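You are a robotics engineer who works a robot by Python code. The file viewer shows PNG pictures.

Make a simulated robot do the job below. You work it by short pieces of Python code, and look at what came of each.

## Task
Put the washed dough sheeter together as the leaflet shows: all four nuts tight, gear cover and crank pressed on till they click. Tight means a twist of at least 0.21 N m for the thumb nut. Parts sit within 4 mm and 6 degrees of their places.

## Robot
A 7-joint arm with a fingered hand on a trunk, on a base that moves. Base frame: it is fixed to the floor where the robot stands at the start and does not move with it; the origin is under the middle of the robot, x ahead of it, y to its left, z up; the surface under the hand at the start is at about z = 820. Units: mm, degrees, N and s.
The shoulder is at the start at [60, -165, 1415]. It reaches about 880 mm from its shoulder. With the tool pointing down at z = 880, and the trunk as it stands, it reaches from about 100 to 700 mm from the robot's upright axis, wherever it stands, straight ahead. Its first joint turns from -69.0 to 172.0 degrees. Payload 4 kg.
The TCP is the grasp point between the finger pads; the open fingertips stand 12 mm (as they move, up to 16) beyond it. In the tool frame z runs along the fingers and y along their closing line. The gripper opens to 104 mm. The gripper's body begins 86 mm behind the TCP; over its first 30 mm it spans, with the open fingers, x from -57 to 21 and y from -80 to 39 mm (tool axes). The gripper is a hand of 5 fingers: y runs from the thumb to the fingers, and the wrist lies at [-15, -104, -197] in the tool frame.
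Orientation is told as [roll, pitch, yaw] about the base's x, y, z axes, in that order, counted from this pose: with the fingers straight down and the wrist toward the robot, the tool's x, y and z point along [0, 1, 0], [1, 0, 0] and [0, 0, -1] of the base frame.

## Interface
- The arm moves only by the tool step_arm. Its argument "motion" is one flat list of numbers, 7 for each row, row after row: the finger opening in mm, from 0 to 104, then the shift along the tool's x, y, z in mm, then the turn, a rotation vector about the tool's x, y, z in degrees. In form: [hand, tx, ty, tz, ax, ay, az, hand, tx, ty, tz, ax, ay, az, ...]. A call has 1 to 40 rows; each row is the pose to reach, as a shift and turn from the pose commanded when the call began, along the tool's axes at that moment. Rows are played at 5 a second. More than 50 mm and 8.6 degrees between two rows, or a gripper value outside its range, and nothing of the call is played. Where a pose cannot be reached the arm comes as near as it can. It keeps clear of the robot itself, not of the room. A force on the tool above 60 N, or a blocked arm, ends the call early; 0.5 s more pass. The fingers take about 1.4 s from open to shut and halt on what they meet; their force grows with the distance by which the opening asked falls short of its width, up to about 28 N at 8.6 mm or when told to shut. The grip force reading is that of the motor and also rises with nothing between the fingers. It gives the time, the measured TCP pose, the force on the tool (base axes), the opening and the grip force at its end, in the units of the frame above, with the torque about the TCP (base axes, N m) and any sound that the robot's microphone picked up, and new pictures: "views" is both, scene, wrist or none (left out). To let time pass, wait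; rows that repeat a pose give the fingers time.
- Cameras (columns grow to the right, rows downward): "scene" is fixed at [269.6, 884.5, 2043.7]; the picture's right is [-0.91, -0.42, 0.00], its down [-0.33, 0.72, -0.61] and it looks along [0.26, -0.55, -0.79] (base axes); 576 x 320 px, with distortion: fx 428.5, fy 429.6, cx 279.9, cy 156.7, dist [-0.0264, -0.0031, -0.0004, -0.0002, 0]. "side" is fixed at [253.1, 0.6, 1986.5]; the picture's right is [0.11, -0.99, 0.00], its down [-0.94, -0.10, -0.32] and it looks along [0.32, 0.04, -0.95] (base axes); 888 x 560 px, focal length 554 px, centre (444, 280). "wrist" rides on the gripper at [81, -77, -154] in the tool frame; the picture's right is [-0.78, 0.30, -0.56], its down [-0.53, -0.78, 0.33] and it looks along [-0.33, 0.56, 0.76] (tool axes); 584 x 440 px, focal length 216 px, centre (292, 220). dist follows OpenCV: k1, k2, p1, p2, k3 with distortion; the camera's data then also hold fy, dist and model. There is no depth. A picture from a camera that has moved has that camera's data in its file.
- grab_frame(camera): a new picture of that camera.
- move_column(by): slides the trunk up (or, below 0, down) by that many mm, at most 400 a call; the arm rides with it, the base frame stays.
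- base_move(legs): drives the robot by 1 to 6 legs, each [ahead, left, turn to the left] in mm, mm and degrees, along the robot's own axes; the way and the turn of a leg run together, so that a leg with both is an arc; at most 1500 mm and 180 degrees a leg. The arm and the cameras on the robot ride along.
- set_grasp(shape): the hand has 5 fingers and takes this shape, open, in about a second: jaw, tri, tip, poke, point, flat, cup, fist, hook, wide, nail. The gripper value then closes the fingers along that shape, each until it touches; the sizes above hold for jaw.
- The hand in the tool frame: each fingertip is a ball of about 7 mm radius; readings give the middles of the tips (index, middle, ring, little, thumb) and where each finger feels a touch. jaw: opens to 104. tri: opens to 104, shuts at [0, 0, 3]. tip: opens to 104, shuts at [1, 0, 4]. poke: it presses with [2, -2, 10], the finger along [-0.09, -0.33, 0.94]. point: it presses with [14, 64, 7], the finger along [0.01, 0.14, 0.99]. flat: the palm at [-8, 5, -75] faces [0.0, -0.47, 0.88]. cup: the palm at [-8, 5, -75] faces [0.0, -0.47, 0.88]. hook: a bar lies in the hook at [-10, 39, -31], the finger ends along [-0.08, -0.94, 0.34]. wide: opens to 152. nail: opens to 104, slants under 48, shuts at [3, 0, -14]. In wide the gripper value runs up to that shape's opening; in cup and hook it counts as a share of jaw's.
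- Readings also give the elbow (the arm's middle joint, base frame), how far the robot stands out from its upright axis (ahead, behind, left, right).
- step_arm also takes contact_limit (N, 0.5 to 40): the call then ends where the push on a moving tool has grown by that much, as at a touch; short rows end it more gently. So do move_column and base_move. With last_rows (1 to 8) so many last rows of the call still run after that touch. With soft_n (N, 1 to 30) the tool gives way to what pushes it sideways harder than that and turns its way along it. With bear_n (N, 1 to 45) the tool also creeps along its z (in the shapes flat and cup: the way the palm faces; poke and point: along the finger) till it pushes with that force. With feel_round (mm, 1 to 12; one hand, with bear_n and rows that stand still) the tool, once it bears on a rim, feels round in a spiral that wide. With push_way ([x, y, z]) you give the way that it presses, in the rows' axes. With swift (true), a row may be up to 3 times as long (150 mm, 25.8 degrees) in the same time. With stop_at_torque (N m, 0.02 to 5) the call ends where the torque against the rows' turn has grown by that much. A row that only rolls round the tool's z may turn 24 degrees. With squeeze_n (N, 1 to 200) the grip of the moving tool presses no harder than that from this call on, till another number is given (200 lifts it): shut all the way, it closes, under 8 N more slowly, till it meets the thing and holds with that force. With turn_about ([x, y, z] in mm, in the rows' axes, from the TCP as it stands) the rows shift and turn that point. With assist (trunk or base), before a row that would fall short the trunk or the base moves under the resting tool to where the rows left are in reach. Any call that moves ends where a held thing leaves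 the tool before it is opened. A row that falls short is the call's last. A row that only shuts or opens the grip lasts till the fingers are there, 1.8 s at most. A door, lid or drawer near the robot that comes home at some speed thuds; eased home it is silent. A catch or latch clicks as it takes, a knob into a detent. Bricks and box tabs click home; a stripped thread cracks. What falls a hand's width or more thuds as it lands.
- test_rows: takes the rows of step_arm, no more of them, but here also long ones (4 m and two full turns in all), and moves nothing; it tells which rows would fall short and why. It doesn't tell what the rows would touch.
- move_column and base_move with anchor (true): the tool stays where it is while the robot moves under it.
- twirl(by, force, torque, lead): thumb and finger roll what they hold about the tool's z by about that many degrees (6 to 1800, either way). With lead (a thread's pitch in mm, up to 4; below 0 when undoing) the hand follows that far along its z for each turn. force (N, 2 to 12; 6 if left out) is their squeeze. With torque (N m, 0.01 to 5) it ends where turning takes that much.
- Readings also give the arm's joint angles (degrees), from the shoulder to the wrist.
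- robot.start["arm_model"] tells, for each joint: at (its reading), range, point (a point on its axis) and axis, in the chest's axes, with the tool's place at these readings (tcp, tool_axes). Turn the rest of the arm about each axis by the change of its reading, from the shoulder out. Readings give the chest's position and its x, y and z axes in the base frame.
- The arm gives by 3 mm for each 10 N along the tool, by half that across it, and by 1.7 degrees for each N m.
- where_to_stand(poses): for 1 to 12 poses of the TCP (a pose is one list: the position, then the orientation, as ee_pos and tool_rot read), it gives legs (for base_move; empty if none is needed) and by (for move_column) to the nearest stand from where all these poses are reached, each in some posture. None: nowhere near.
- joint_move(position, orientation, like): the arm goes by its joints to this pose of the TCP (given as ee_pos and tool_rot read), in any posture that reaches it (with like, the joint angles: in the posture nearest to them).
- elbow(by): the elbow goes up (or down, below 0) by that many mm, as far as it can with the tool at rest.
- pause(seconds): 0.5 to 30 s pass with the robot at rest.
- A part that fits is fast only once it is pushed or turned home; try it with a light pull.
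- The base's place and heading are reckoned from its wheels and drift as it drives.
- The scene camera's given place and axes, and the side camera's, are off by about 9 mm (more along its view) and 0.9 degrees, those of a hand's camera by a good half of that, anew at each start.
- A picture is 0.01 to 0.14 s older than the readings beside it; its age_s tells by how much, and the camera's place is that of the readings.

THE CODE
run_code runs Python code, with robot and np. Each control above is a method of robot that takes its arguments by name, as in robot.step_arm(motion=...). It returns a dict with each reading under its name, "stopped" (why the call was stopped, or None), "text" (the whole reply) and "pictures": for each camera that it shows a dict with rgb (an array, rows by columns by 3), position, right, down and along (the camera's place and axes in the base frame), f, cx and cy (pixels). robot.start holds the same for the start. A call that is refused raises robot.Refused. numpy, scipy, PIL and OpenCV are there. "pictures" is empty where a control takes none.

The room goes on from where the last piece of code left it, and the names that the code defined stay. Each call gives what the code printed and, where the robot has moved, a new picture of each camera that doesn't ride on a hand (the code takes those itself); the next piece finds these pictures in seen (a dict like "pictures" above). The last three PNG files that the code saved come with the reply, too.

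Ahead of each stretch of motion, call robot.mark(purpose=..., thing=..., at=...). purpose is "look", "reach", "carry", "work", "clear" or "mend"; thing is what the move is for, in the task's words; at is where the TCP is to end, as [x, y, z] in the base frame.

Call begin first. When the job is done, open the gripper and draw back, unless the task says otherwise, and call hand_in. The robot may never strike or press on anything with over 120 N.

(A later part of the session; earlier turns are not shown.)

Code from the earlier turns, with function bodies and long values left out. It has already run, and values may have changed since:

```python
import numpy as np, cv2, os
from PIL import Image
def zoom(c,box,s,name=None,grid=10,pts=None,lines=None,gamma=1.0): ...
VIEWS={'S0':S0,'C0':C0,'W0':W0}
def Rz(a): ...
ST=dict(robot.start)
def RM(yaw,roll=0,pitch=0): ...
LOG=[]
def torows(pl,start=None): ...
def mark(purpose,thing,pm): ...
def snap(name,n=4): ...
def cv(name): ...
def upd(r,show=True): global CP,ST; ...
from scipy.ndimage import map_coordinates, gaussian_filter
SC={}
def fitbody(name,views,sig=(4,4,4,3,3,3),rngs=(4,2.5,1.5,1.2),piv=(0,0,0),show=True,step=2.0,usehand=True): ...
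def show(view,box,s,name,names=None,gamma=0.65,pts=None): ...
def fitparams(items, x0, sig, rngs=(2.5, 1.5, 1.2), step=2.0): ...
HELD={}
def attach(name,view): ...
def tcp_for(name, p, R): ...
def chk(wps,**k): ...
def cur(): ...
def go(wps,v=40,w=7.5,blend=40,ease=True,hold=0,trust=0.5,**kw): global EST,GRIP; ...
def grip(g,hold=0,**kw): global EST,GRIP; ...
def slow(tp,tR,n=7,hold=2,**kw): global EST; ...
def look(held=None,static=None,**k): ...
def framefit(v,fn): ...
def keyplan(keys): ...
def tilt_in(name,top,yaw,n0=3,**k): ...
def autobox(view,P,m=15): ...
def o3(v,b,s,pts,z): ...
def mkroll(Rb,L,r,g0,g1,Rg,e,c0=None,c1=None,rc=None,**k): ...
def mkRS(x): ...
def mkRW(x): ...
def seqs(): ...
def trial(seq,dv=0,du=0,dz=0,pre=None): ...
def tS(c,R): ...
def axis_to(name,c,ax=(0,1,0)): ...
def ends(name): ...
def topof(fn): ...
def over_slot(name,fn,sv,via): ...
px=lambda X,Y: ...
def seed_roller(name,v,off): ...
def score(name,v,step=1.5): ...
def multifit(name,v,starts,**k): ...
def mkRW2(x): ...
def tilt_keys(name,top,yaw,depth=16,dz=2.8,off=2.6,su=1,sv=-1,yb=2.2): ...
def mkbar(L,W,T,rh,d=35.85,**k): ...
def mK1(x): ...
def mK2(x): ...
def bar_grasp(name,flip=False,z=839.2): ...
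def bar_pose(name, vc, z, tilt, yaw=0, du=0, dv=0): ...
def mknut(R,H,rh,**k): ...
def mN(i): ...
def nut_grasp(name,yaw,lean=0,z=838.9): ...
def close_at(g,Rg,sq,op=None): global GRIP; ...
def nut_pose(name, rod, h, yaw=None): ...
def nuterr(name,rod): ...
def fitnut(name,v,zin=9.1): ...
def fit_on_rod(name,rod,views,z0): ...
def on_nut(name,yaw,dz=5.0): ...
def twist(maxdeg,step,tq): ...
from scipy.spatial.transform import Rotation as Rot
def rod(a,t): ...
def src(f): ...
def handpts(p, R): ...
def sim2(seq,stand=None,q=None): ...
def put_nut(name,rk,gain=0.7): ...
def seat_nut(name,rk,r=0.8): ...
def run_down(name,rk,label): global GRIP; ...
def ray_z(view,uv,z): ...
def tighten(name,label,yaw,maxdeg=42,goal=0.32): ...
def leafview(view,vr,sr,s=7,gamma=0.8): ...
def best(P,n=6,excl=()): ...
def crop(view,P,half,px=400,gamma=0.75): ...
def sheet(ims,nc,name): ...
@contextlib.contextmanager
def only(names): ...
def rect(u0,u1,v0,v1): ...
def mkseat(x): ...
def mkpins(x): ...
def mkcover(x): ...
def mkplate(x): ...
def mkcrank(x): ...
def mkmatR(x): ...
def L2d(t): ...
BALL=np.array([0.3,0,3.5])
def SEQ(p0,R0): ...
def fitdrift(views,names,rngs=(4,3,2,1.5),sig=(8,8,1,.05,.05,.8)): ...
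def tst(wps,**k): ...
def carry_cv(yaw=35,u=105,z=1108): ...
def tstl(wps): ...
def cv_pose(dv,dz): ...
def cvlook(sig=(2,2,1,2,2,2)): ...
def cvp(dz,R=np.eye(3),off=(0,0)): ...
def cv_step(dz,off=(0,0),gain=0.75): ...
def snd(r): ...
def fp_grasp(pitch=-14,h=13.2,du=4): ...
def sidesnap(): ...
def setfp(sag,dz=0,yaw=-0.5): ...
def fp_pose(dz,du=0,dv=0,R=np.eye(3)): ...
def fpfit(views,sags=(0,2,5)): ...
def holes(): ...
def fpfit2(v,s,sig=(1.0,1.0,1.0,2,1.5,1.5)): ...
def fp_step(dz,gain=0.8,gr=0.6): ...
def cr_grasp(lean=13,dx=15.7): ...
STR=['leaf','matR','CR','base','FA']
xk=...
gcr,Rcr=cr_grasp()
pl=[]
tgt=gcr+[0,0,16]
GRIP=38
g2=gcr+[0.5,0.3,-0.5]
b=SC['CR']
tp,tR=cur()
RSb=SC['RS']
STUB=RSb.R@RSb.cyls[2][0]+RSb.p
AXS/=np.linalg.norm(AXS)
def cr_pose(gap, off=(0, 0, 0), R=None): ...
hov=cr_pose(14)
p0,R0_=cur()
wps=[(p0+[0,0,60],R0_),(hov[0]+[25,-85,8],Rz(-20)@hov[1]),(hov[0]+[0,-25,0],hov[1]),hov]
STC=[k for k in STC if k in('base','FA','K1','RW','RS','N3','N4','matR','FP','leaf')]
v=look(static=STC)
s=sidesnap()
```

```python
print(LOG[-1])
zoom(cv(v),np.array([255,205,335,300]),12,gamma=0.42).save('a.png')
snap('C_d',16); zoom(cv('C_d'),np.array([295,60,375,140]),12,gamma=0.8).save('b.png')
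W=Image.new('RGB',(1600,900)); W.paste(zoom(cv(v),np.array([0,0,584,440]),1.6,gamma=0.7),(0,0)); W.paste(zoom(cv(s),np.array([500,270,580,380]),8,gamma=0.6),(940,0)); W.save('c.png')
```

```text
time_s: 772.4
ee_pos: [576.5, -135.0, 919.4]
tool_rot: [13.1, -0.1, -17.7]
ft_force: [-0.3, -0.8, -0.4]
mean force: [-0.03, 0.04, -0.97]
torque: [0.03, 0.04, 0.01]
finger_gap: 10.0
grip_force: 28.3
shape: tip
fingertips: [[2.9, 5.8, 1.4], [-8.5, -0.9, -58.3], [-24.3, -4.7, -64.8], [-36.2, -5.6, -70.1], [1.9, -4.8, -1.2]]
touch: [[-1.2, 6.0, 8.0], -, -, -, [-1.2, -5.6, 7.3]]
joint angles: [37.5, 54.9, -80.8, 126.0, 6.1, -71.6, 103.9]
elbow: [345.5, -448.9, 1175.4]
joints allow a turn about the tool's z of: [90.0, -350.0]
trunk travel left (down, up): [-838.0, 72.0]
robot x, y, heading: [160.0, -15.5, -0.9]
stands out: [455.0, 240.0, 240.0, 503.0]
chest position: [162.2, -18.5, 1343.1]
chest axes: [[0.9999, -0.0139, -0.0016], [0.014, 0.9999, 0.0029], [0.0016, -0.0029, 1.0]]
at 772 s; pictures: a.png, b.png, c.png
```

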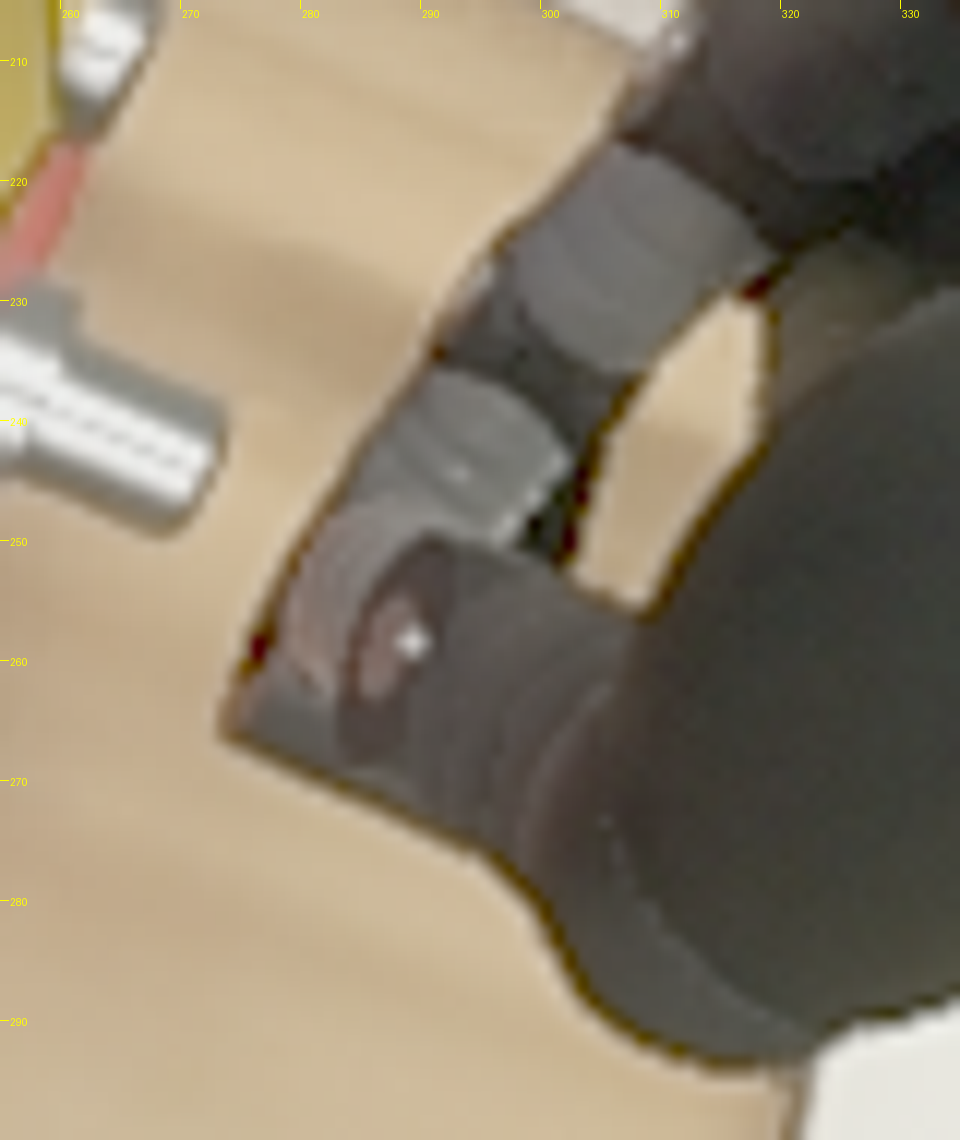

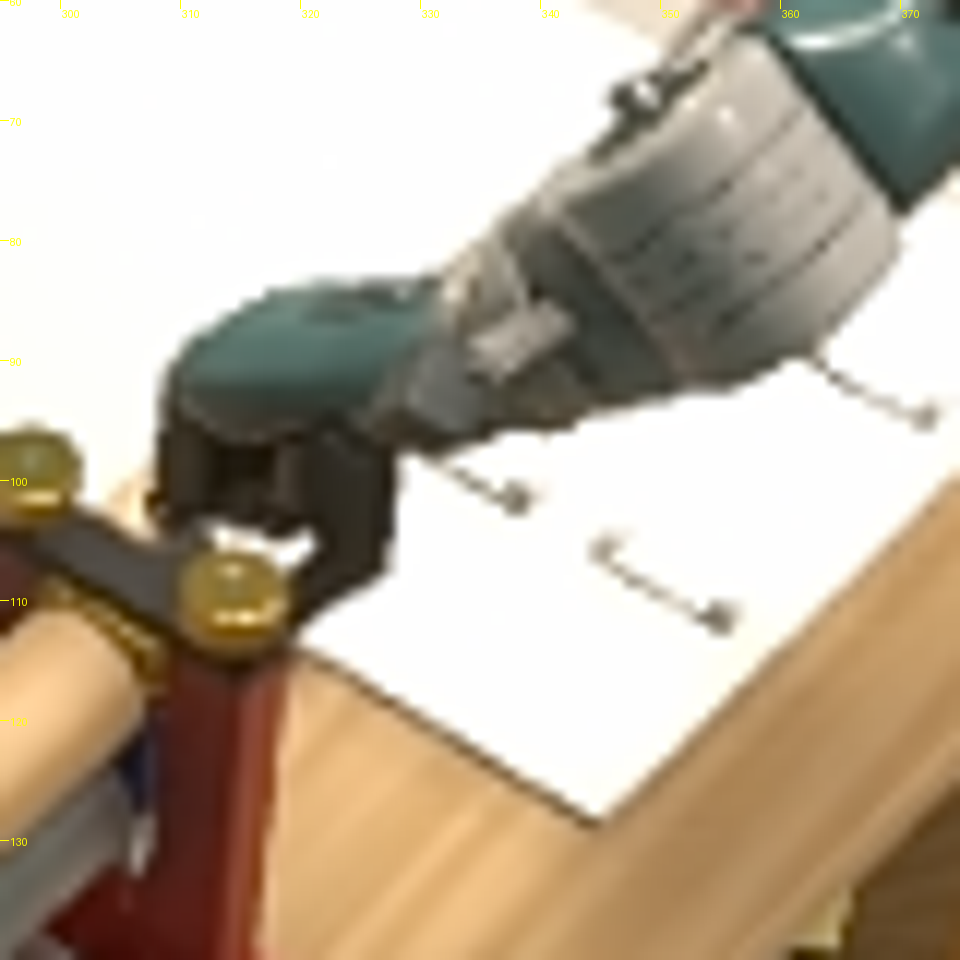

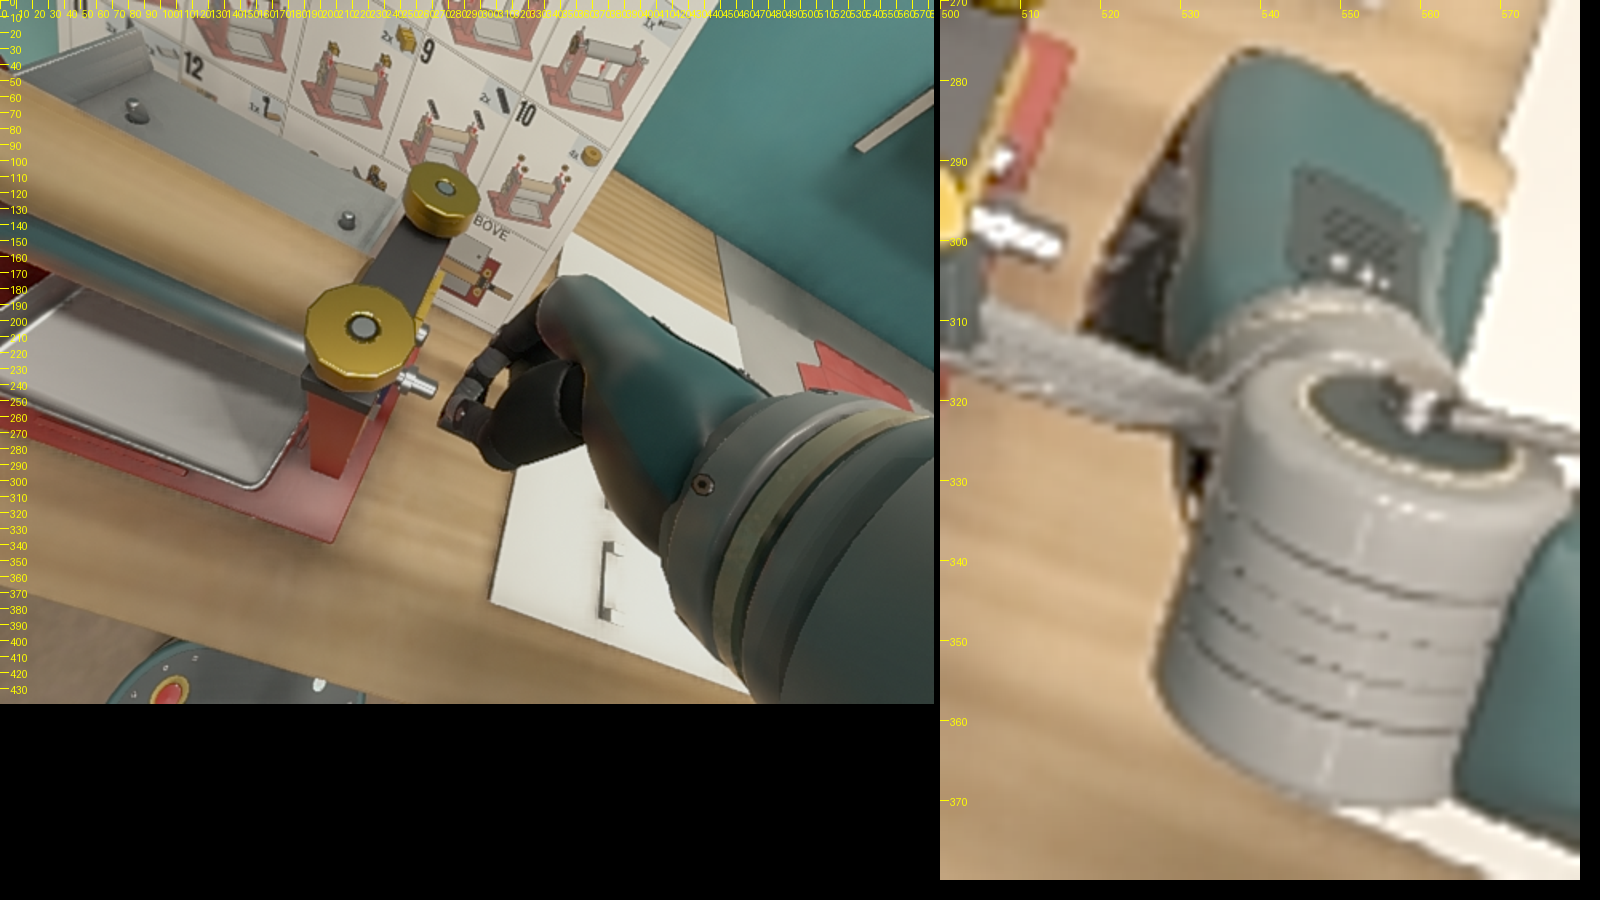

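```python
def subedge(view,p,n,rng=3.0):
    V=VIEWS[view]; g=gaussian_filter(255*(V['f32']/255)**0.6,(0.5,0.5,0)); n=np.array(n,float)/np.linalg.norm(n); s_=np.arange(-rng,rng+.01,.1)
    X=np.array(p)[None]+s_[:,None]*n[None]-0.5; I=np.stack([map_coordinates(g[...,k],[X[:,1],X[:,0]],order=1) for k in range(3)],1)
    G=np.linalg.norm(I[8:]-I[:-8],axis=1); j=np.argmax(G); w=np.clip(G-0.7*G[j],0,None); w[np.abs(np.arange(len(G))-j)>10]=0
    return np.array(p)+n*(s_[4:-4]*w).sum()/w.sum()
zoom(cv(s),np.array([548,272,584,308]),26,gamma=1.3).save('b.png')
b=SC['CR']; pk,Rk=b.p.copy(),b.R.copy()
ims=[]
for dz,dx in((12,0),(14,-2),(16,0)):
    tp,tR=cur(); b.p=pk+tR@[dx,0,dz]; show(v,np.array([262,225,322,290]),9,'a.png',['CR'],gamma=0.45); ims.append(Image.open('a.png').copy())
sheet(ims,3,'a.png'); b.p=pk
```

```text
at 772 s; pictures: b.png, a.png
```

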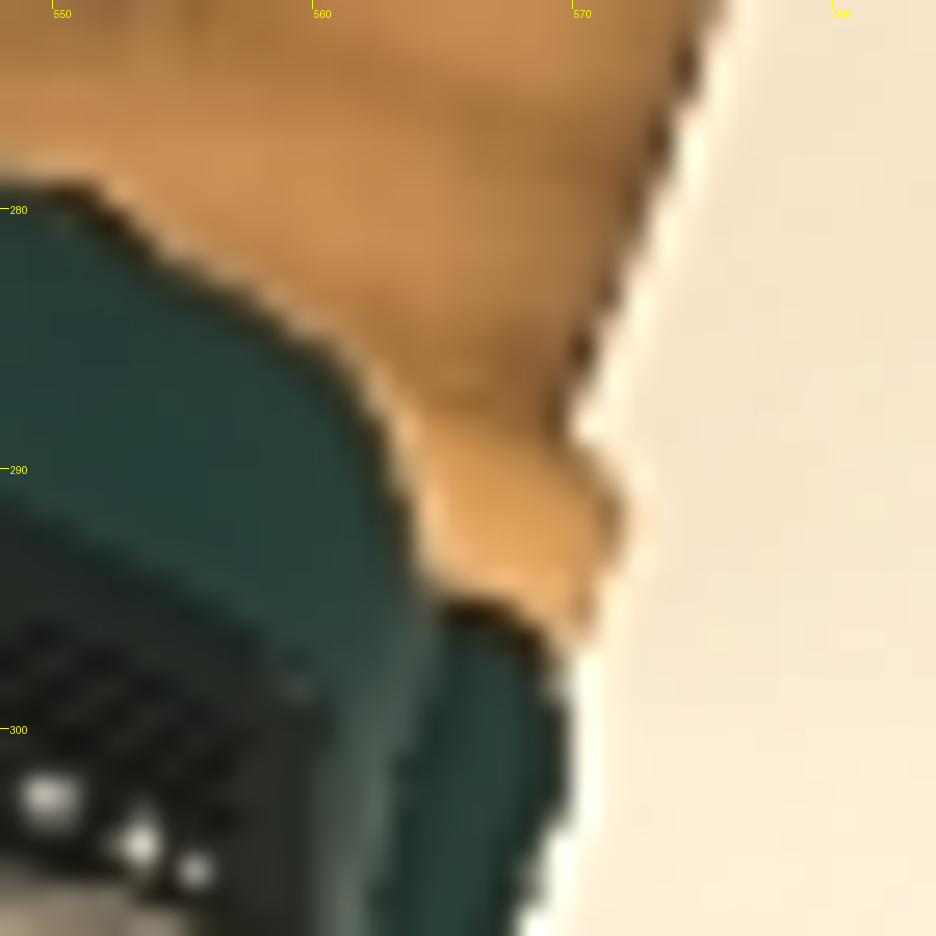

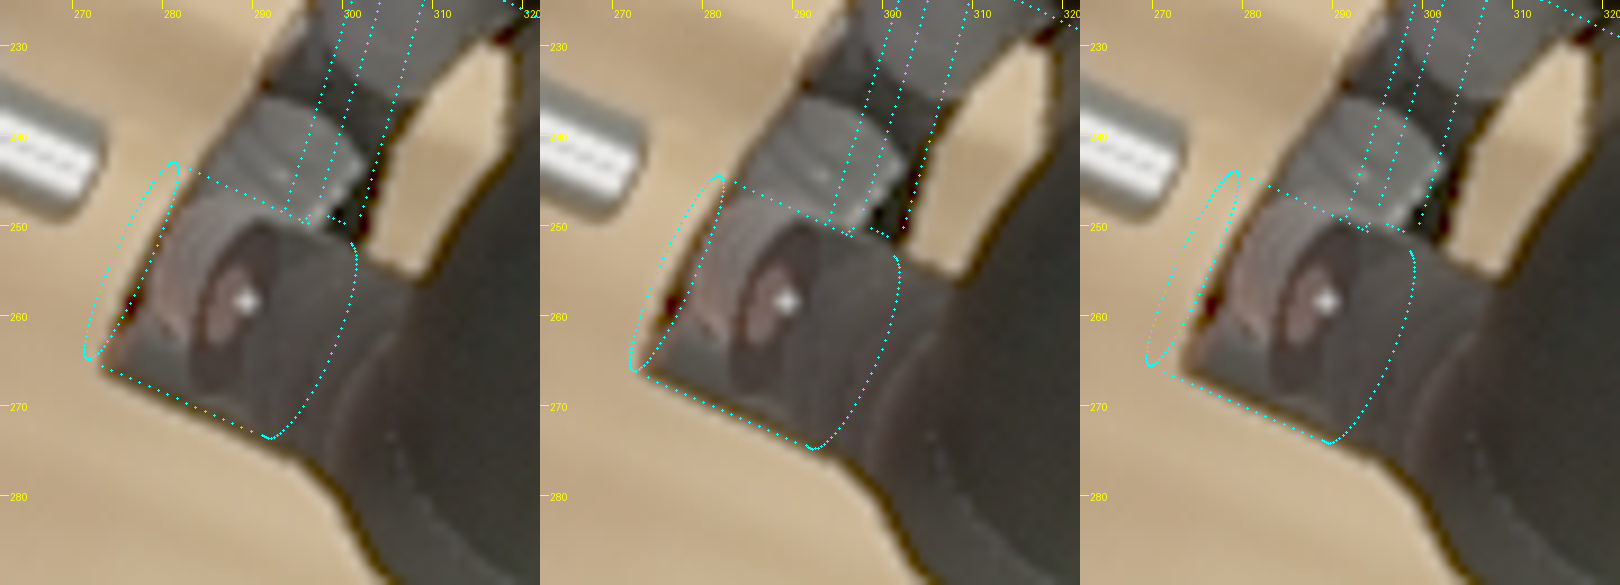

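```python
b=SC['CR']; b.p=pk+[0,0,-14.5]; attach('CR',v); p0,R0_=cur(); print(np.round(b.p,1))
tgt=p0+[-92,-1,-(b.p[2]-836.6)]
wps=[(tgt+[30,0,22],R0_),(tgt+[0,0,12],R0_)]
tstl(wps+[(tgt,R0_),(tgt+[30,-20,45],RM(0)),(np.array([-25,-217,836.]),RM(0)),(np.array([30,-230,900.]),RM(0)),(np.array([62,-215,890.]),RM(0,0,25)),(np.array([62,-185,890.]),RM(0,0,25))])
sim2([('down',wps+[(tgt,R0_)]),('re',[(tgt+[30,-20,45],RM(0)),(np.array([-25,-217,836.]),RM(0))]),('on',[(np.array([30,-230,900.]),RM(0)),(np.array([62,-215,890.]),RM(0,0,25)),(np.array([62,-185,890.]),RM(0,0,25))])])
mark('mend','lay the slipping crank on the table',tgt)
go(wps,v=18,hold=0)
p1,_=cur()
r=upd(robot.step_arm(motion=torows(keyplan([((tgt-[0,0,3],R0_),6)])),contact_limit=2.5)); print(snd(r),ST['fingertips'],ST.get('touch'))
STC2=['base','FA','K1','RS','N3','N4','matR','FP','leaf']
v=look(static=STC2); s=sidesnap()
show(v,np.array([200,160,380,340]),6,'a.png',['CR']+STC2)
```

```text
[  -0.1 -181.5  900.6]
every row is in reach
 down   err    0 clear   72 lim  17 leaf arm 230 hand 161 cam 294 [ 23  51 -86 125 -14 -74 112] [-176 -530 1135]
 re     err    0 clear   70 lim  15 leaf arm 208 hand 139 cam 262 [ 28  52 -82 117  -3 -74  99] [-158 -530 1148]
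 on     err    0 clear   56 lim  24 leaf arm 114 hand  60 cam 159 [ 47  46 -73  99  47 -76  69] [ -87 -482 1178]
t 774.5 stop None | M [ -89.7 -165.   866.7] [13.2 -0.1 -1.6] F [ 0.3 -0.3 -0.6] T [0.03 0.06 0.01] gap 10.0 gf 28.0 q [ 26  51 -87 128 -12 -76 112] elb [-169 -528 1140] {'touch': [[-0.9, 5.7, 8.3], None, None, None, [-1.3, -5.2, 6.9]]}
t 776.1 stop None | M [ -91.6 -166.9  853.1] [13.1 -0.3 -1.5] F [0.  0.3 1.8] T [-0.01 -0.09  0.04] gap 9.5 gf 27.8 q [ 24  51 -88 125 -14 -74 113] elb [-172 -527 1135] {'touch': [[-1.1, 4.8, 8.1], None, None, None, [0.9, -6.5, 7.2]]}
None [[2.9, 5.8, 1.4], [-8.5, -0.9, -58.3], [-24.3, -4.7, -64.8], [-36.2, -5.6, -70.1], [1.9, -4.8, -1.2]] [[-1.1, 4.8, 8.1], None, None, None, [0.9, -6.5, 7.2]]
W188 cam [-0.2   0.74 -1.07  0.23 -0.16  0.15] n 449 med 0.39
  vis TCP [ -91.1 -165.9  854. ] [12.91, -0.08, -1.54] vis-read [-0.4  0.6  0. ]
at 776 s; pictures: scene, side, a.png
```

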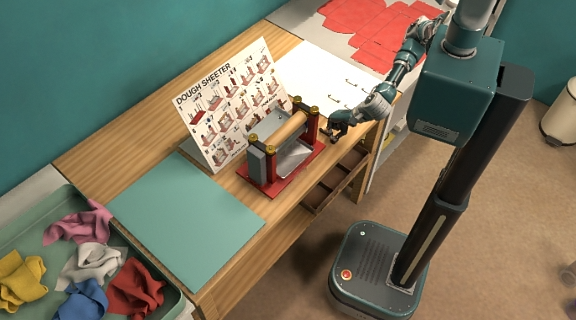

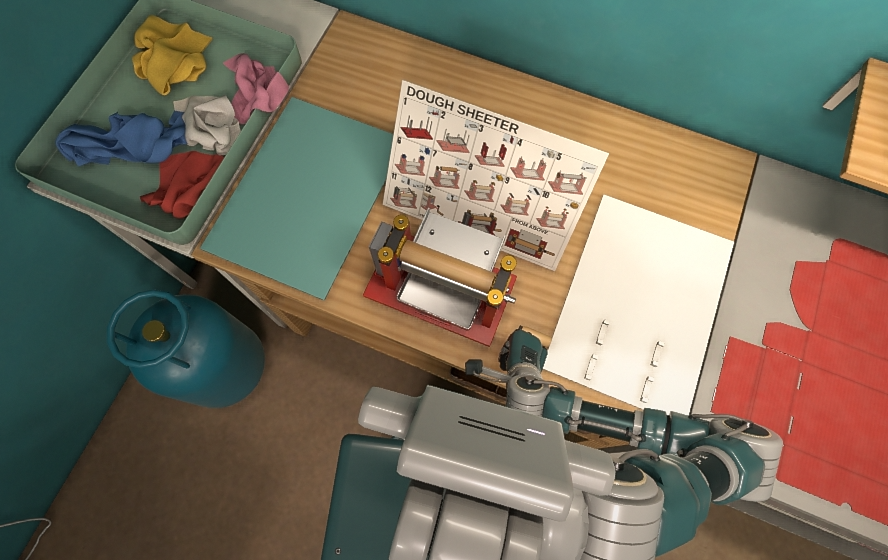

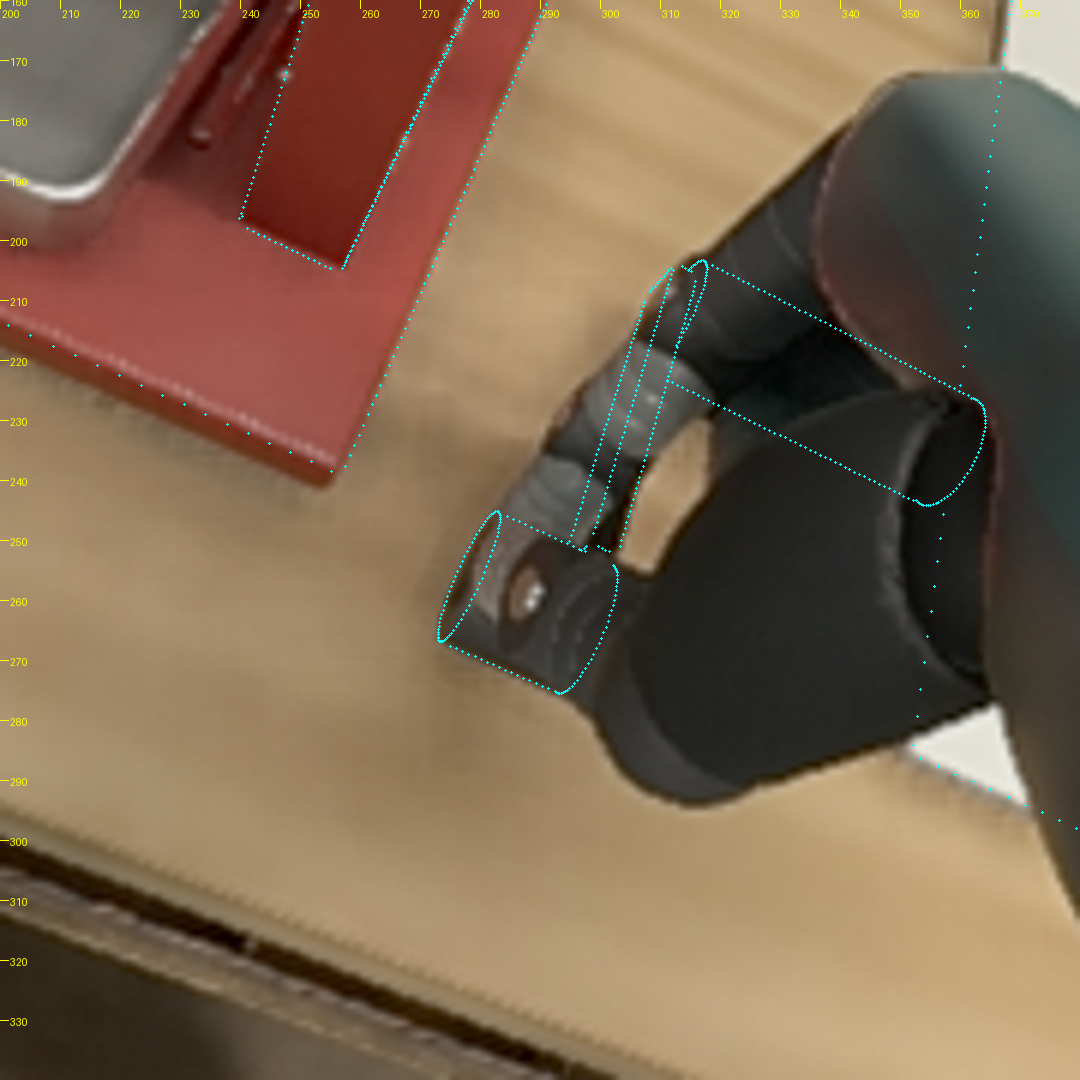

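```python
import inspect
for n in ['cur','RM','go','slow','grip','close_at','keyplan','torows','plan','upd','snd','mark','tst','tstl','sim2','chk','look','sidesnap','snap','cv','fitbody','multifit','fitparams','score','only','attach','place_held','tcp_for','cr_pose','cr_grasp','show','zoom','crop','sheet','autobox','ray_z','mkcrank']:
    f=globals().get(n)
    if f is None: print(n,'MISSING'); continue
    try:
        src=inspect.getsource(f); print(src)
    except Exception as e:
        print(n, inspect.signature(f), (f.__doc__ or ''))
print(cur(), GRIP, HELD.keys() if hasattr(HELD,'keys') else HELD, xk)
```

```text
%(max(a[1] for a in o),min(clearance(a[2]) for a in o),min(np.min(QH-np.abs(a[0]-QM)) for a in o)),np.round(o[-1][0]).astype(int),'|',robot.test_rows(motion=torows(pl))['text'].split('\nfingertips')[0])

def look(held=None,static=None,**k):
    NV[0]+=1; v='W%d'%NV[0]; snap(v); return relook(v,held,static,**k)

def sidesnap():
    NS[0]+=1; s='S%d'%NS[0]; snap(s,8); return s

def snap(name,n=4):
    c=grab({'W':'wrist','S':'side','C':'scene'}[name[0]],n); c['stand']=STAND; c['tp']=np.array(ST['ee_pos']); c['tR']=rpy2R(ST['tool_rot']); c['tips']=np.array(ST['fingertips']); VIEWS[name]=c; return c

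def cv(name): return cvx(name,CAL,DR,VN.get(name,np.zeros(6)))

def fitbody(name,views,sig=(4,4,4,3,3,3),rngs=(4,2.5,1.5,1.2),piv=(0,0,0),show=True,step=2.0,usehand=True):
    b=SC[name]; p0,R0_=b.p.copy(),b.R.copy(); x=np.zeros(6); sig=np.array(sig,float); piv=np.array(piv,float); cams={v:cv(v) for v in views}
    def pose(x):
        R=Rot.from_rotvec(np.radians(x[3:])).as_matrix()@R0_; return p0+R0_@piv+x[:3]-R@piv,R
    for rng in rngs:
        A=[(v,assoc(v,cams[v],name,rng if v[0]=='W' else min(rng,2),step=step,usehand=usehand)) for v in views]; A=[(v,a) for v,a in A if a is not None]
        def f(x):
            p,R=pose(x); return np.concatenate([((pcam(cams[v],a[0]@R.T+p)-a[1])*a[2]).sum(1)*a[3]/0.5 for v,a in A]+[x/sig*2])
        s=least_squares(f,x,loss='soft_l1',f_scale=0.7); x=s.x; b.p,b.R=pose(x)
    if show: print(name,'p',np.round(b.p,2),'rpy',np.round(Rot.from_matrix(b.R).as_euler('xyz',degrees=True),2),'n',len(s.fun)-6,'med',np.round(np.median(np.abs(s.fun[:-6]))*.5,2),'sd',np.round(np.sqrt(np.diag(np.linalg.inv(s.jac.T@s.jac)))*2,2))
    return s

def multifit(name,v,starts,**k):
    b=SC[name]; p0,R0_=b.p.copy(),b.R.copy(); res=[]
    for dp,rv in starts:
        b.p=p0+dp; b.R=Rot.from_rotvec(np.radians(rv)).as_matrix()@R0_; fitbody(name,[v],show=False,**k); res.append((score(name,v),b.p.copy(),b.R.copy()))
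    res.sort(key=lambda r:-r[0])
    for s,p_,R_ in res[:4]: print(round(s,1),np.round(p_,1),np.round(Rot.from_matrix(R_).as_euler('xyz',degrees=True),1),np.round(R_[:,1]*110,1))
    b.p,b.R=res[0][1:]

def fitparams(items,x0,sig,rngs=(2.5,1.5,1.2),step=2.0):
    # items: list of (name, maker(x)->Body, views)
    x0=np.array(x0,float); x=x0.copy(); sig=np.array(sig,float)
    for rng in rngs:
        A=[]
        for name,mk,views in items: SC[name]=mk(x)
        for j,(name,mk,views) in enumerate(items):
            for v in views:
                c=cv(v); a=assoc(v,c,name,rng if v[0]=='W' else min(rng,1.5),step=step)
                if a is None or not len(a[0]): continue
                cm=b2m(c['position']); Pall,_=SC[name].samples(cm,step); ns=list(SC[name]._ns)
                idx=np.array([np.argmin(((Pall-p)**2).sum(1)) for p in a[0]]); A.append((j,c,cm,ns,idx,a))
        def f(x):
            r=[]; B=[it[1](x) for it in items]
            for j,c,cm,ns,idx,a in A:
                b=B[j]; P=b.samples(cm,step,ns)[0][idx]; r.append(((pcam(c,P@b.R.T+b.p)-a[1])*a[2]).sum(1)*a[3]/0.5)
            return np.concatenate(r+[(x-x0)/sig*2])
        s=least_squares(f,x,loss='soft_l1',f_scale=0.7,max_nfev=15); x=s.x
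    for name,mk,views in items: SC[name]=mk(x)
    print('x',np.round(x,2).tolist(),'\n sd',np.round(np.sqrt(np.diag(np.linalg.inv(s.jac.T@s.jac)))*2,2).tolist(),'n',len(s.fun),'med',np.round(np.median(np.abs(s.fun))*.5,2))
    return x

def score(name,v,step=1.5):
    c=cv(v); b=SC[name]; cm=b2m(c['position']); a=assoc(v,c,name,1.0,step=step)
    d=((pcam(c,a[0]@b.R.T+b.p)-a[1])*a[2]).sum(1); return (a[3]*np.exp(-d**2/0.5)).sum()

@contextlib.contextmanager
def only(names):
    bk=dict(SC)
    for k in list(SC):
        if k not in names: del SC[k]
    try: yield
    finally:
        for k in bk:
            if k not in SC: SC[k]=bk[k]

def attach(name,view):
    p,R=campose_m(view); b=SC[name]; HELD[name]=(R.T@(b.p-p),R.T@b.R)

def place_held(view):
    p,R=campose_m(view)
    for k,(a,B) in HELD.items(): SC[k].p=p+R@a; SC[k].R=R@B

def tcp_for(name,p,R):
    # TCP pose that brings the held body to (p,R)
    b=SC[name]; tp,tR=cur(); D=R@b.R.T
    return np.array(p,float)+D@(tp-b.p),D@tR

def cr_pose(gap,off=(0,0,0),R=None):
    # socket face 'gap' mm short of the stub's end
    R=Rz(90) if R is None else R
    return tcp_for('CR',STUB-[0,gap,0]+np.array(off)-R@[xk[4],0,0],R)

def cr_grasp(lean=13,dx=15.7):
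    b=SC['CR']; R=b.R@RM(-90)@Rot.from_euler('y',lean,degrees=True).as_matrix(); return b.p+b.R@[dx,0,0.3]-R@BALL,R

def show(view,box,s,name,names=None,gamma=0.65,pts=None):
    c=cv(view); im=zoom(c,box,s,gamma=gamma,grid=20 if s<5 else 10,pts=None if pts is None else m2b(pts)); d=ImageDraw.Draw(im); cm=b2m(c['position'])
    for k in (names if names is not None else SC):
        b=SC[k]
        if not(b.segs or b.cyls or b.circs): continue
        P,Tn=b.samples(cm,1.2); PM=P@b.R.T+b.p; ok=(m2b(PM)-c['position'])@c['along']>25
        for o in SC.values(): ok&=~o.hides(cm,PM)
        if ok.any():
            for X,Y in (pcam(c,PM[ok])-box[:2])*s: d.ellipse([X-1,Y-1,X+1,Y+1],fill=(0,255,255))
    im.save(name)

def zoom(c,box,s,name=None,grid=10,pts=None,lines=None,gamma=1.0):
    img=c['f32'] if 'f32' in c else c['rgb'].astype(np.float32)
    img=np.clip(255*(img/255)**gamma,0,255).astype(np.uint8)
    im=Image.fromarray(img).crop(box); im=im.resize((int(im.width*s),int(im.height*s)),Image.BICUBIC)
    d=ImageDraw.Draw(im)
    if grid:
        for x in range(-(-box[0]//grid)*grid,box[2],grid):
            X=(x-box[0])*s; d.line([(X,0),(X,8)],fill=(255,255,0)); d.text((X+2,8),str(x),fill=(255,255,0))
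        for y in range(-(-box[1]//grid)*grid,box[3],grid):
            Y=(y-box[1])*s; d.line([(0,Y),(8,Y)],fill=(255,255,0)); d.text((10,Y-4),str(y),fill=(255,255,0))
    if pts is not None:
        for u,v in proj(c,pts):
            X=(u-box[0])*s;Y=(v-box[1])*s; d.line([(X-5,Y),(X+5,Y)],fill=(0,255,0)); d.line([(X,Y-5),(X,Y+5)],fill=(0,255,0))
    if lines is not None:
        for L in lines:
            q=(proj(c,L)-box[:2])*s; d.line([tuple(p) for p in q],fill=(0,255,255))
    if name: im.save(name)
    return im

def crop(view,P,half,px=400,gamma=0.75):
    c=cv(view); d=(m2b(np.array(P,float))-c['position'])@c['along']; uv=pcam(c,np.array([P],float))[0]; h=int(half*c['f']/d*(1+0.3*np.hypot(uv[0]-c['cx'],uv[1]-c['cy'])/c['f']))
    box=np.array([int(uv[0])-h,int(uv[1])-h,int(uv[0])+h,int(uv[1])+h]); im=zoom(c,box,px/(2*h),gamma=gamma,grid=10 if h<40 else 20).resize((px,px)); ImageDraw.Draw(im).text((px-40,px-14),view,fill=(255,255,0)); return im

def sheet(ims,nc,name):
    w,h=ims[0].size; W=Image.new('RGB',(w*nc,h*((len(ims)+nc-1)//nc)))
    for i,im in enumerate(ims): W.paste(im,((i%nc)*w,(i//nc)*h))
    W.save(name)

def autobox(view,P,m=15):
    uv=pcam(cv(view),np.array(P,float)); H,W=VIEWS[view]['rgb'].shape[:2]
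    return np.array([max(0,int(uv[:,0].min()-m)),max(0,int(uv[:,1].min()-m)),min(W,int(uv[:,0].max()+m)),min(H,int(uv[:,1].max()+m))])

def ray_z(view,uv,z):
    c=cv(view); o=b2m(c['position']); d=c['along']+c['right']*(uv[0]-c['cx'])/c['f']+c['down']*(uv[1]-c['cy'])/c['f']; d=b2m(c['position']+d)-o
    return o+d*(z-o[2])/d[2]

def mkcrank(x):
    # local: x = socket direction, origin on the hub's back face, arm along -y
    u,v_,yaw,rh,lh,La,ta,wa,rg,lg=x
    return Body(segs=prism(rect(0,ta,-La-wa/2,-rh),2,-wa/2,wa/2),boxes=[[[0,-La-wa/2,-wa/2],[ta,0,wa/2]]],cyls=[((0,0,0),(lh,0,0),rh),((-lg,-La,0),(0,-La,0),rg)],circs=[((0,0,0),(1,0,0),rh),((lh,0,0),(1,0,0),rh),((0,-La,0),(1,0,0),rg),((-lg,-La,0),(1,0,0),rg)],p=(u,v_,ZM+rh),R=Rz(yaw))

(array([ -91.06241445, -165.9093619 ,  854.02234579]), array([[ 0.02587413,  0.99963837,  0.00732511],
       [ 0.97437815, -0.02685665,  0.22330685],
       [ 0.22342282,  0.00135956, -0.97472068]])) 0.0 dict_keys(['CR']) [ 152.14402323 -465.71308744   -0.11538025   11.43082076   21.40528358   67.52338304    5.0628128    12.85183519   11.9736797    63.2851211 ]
at 776 s; pictures: none, as the robot has not moved
```

```python
s=sidesnap(); 
v='W188'
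Image.fromarray(VIEWS[v]['rgb']).resize((1168,880),Image.BICUBIC).save('w.png')
c=cv(s); box=autobox(s,[[-140,-330,825],[140,-330,825],[-140,150,825],[140,150,1000]],20); print(box)
zoom(c,box,3,'s.png',gamma=0.8,grid=20)
print(SC['CR'].p,Rot.from_matrix(SC['CR'].R).as_euler('xyz',degrees=True))
print(ST['text'] if 'text' in ST else ST.keys())
```

```text
[336 152 628 427]
[ -91.97183609 -181.61377151  835.66546376] [ 0.25038745  0.12473443 89.72711115]
time_s: 776.1
ee_pos: [487.7, -109.4, 854.3]
tool_rot: [13.1, -0.3, -17.7]
ft_force: [0.1, 0.3, 1.8]
torque: [-0.03, -0.08, 0.04]
finger_gap: 9.5
grip_force: 27.8
shape: tip
fingertips: [[2.9, 5.8, 1.4], [-8.5, -0.9, -58.3], [-24.3, -4.7, -64.8], [-36.2, -5.6, -70.1], [1.9, -4.8, -1.2]]
touch: [[-1.1, 4.8, 8.1], -, -, -, [0.9, -6.5, 7.2]]
joint angles: [24.2, 50.9, -87.5, 125.0, -13.6, -74.4, 113.3]
elbow: [309.6, -431.7, 1135.0]
joints allow a turn about the tool's z of: [80.0, -340.0]
trunk travel left (down, up): [-838.0, 72.0]
robot x, y, heading: [160.0, -15.5, -0.9]
stands out: [365.0, 240.0, 240.0, 484.0]
chest position: [162.9, -16.2, 1343.3]
chest axes: [[0.9999, -0.0139, -0.001], [0.0139, 0.9999, 0.0024], [0.0009, -0.0024, 1.0]]
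at 776 s; pictures: w.png, s.png
```

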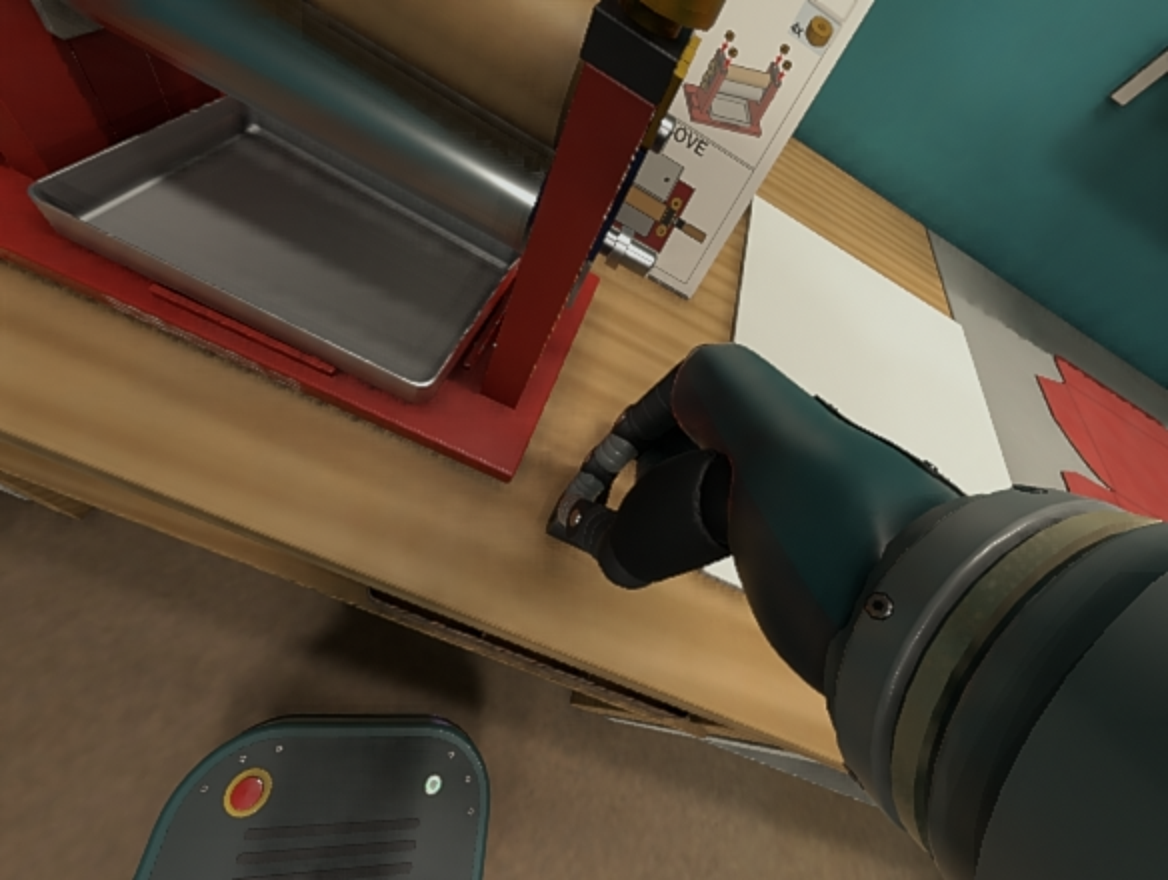

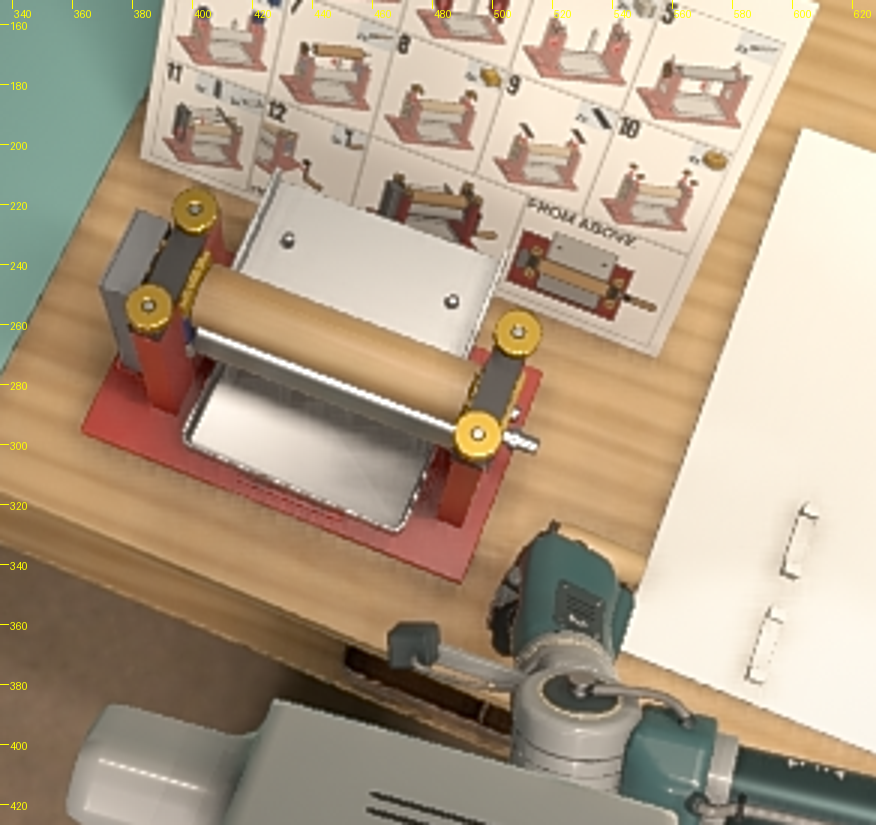

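```python
p,R=cur()
tg=np.array([-45,-205,905.])
mark('mend','crank',tg)
wps=[(p+[0,0,2],R,30),(p+[2,-3,25],R,50),(tg,RM(0),70)]
chk(wps,v=25)
r=grip(24)
HELD.clear()
p,R=cur()
r=go([(p+[0,-2,22],R,45),(tg,RM(0),80)],v=25,w=6,blend=15)
r=upd(robot.set_grasp(shape='tri')); GRIP=104
v=look(static=STC2)
Image.fromarray(VIEWS[v]['rgb']).resize((1168,880),Image.BICUBIC).save('w.png')
```

```text
rows 6 err 0 clear 91 lim 13 [ 32  55 -82 130   2 -85  97] | every row is in reach
t 777.5 stop None | M [ -91.4 -166.7  853.6] [13.1 -0.2 -1.5] F [0.8 0.2 0.1] T [0.01 0.   0.02] gap 28.6 gf 0.1 q [ 24  51 -88 125 -14 -74 113] elb [-172 -527 1135] {'mean force': [0.11, 0.16, 0.09], 'touch': [None, None, None, None, [-4.1, -26.5, 11.9]]}
t 779.9 stop None | M [ -44.3 -204.1  905. ] [-0.1 -0.1  0.1] F [-0.3  1.1  0.6] T [ 0.01 -0.04  0.  ] gap 83.2 gf 0.1 q [ 34  54 -85 130   2 -86  99] elb [-143 -530 1167] {}
t 780.8 stop None | M [ -44.2 -204.   905.2] [-0.  -0.2  0.1] F [-0.3  0.1 -0.3] T [ 0.01 -0.01  0.01] gap 97.5 gf 0.0 q [ 34  54 -85 130   2 -86  99] elb [-143 -530 1167] {}
W189 cam [-0.13  2.19 -1.46  0.15 -0.03  0.06] n 552 med 0.28
  vis TCP [ -44.4 -204.6  904.9] [-0.11, -0.06, 0.03] vis-read [-0.8 -0.4 -0.6]
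at 781 s; pictures: scene, side, w.png
```

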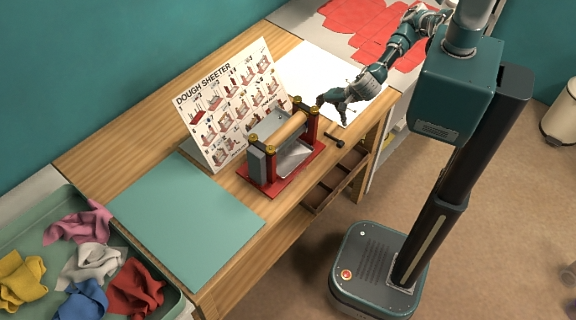

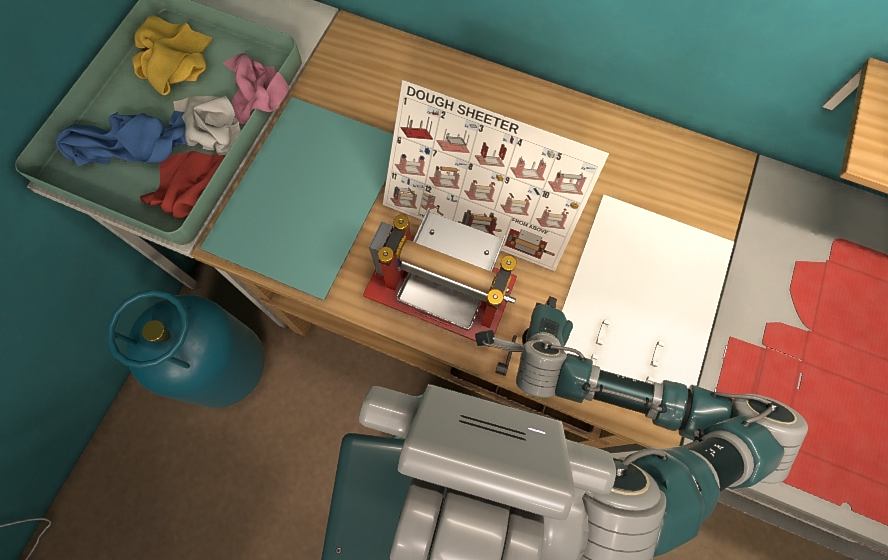

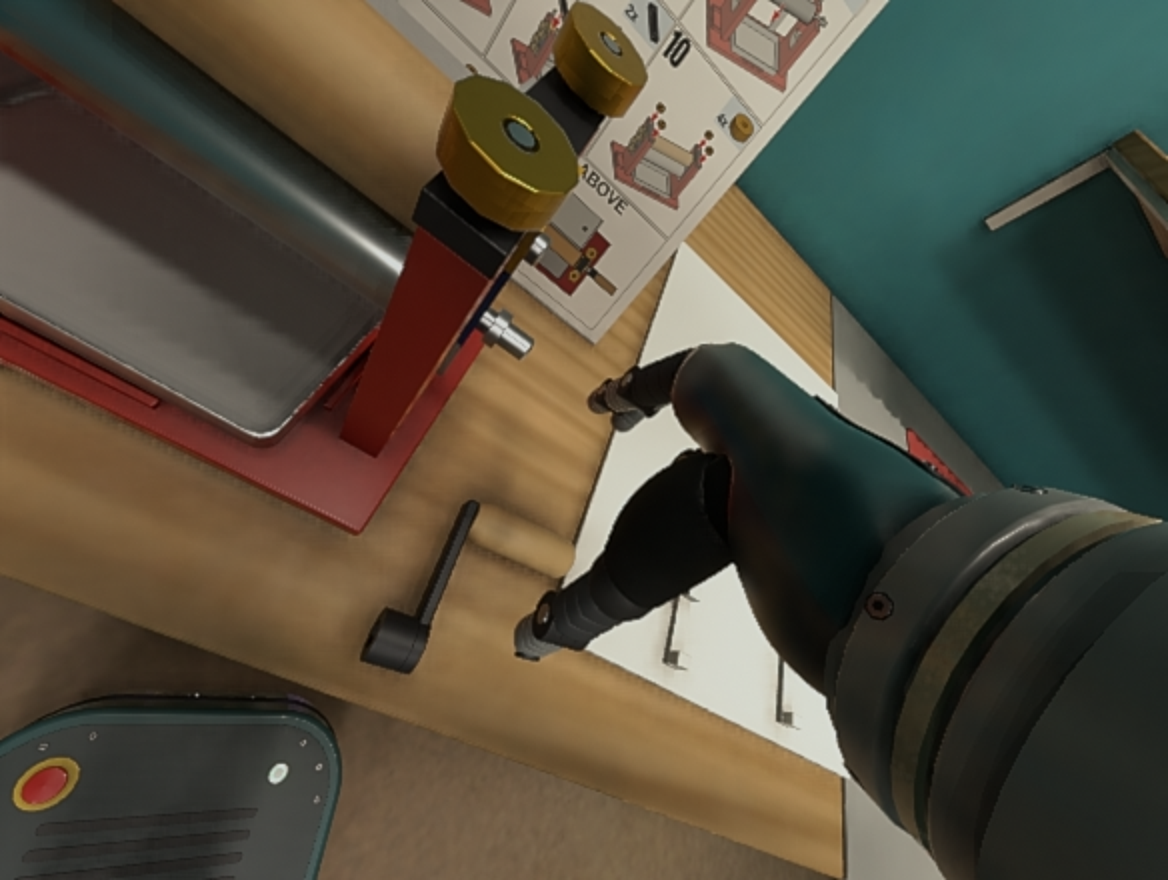

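```python
s=sidesnap()
b=SC['CR']; b.p=np.array([-92,-181.6,836.4]); b.R=Rz(90)
multifit('CR',v,[(np.array([dx,dy,0.]),[0,0,a]) for dx in(-3,0,3) for dy in (-3,0,3) for a in (-3,0,3)],sig=(4,4,0.5,0.7,0.7,3))
fitbody('CR',[v,s],sig=(3,3,0.5,0.7,0.7,3),rngs=(2,1.5,1.2))
show(v,np.array([160,230,300,350]),7,'w.png',names=['CR'])
box=autobox(s,[[-120,-260,825],[0,-260,825],[-120,-140,825],[0,-140,850]],5)
show(s,box,8,'s.png',names=['CR'])
print(b.p+b.R@[-32,-xk[5],0], ST['fingertips'])
```

```text
122.6 [ -94.9 -181.3  836.4] [-1.1 -0.3 94.5] [-109.6   -8.6   -2. ]
122.6 [ -94.9 -181.3  836.4] [-1.1 -0.3 94.5] [-109.6   -8.6   -2. ]
121.4 [ -95.1 -181.1  836.5] [-0.5 -0.9 93.9] [-109.7   -7.6   -0.9]
121.2 [ -95.1 -181.   836.5] [-0.5 -0.9 93.8] [-109.8   -7.3   -1. ]
CR p [ -95.07 -181.23  836.01] rpy [-1.12 -1.39 94.06] n 377 med 0.39 sd [0.31 0.38 1.22 1.09 0.64 0.33]
[ -25.45948697 -208.3921001   836.5482257 ] [[8.2, 59.0, 2.8], [-8.8, 56.0, 3.8], [-25.2, -6.3, -55.3], [-35.3, -8.4, -62.1], [-0.4, -59.4, 1.8]]
at 781 s; pictures: w.png, s.png
```

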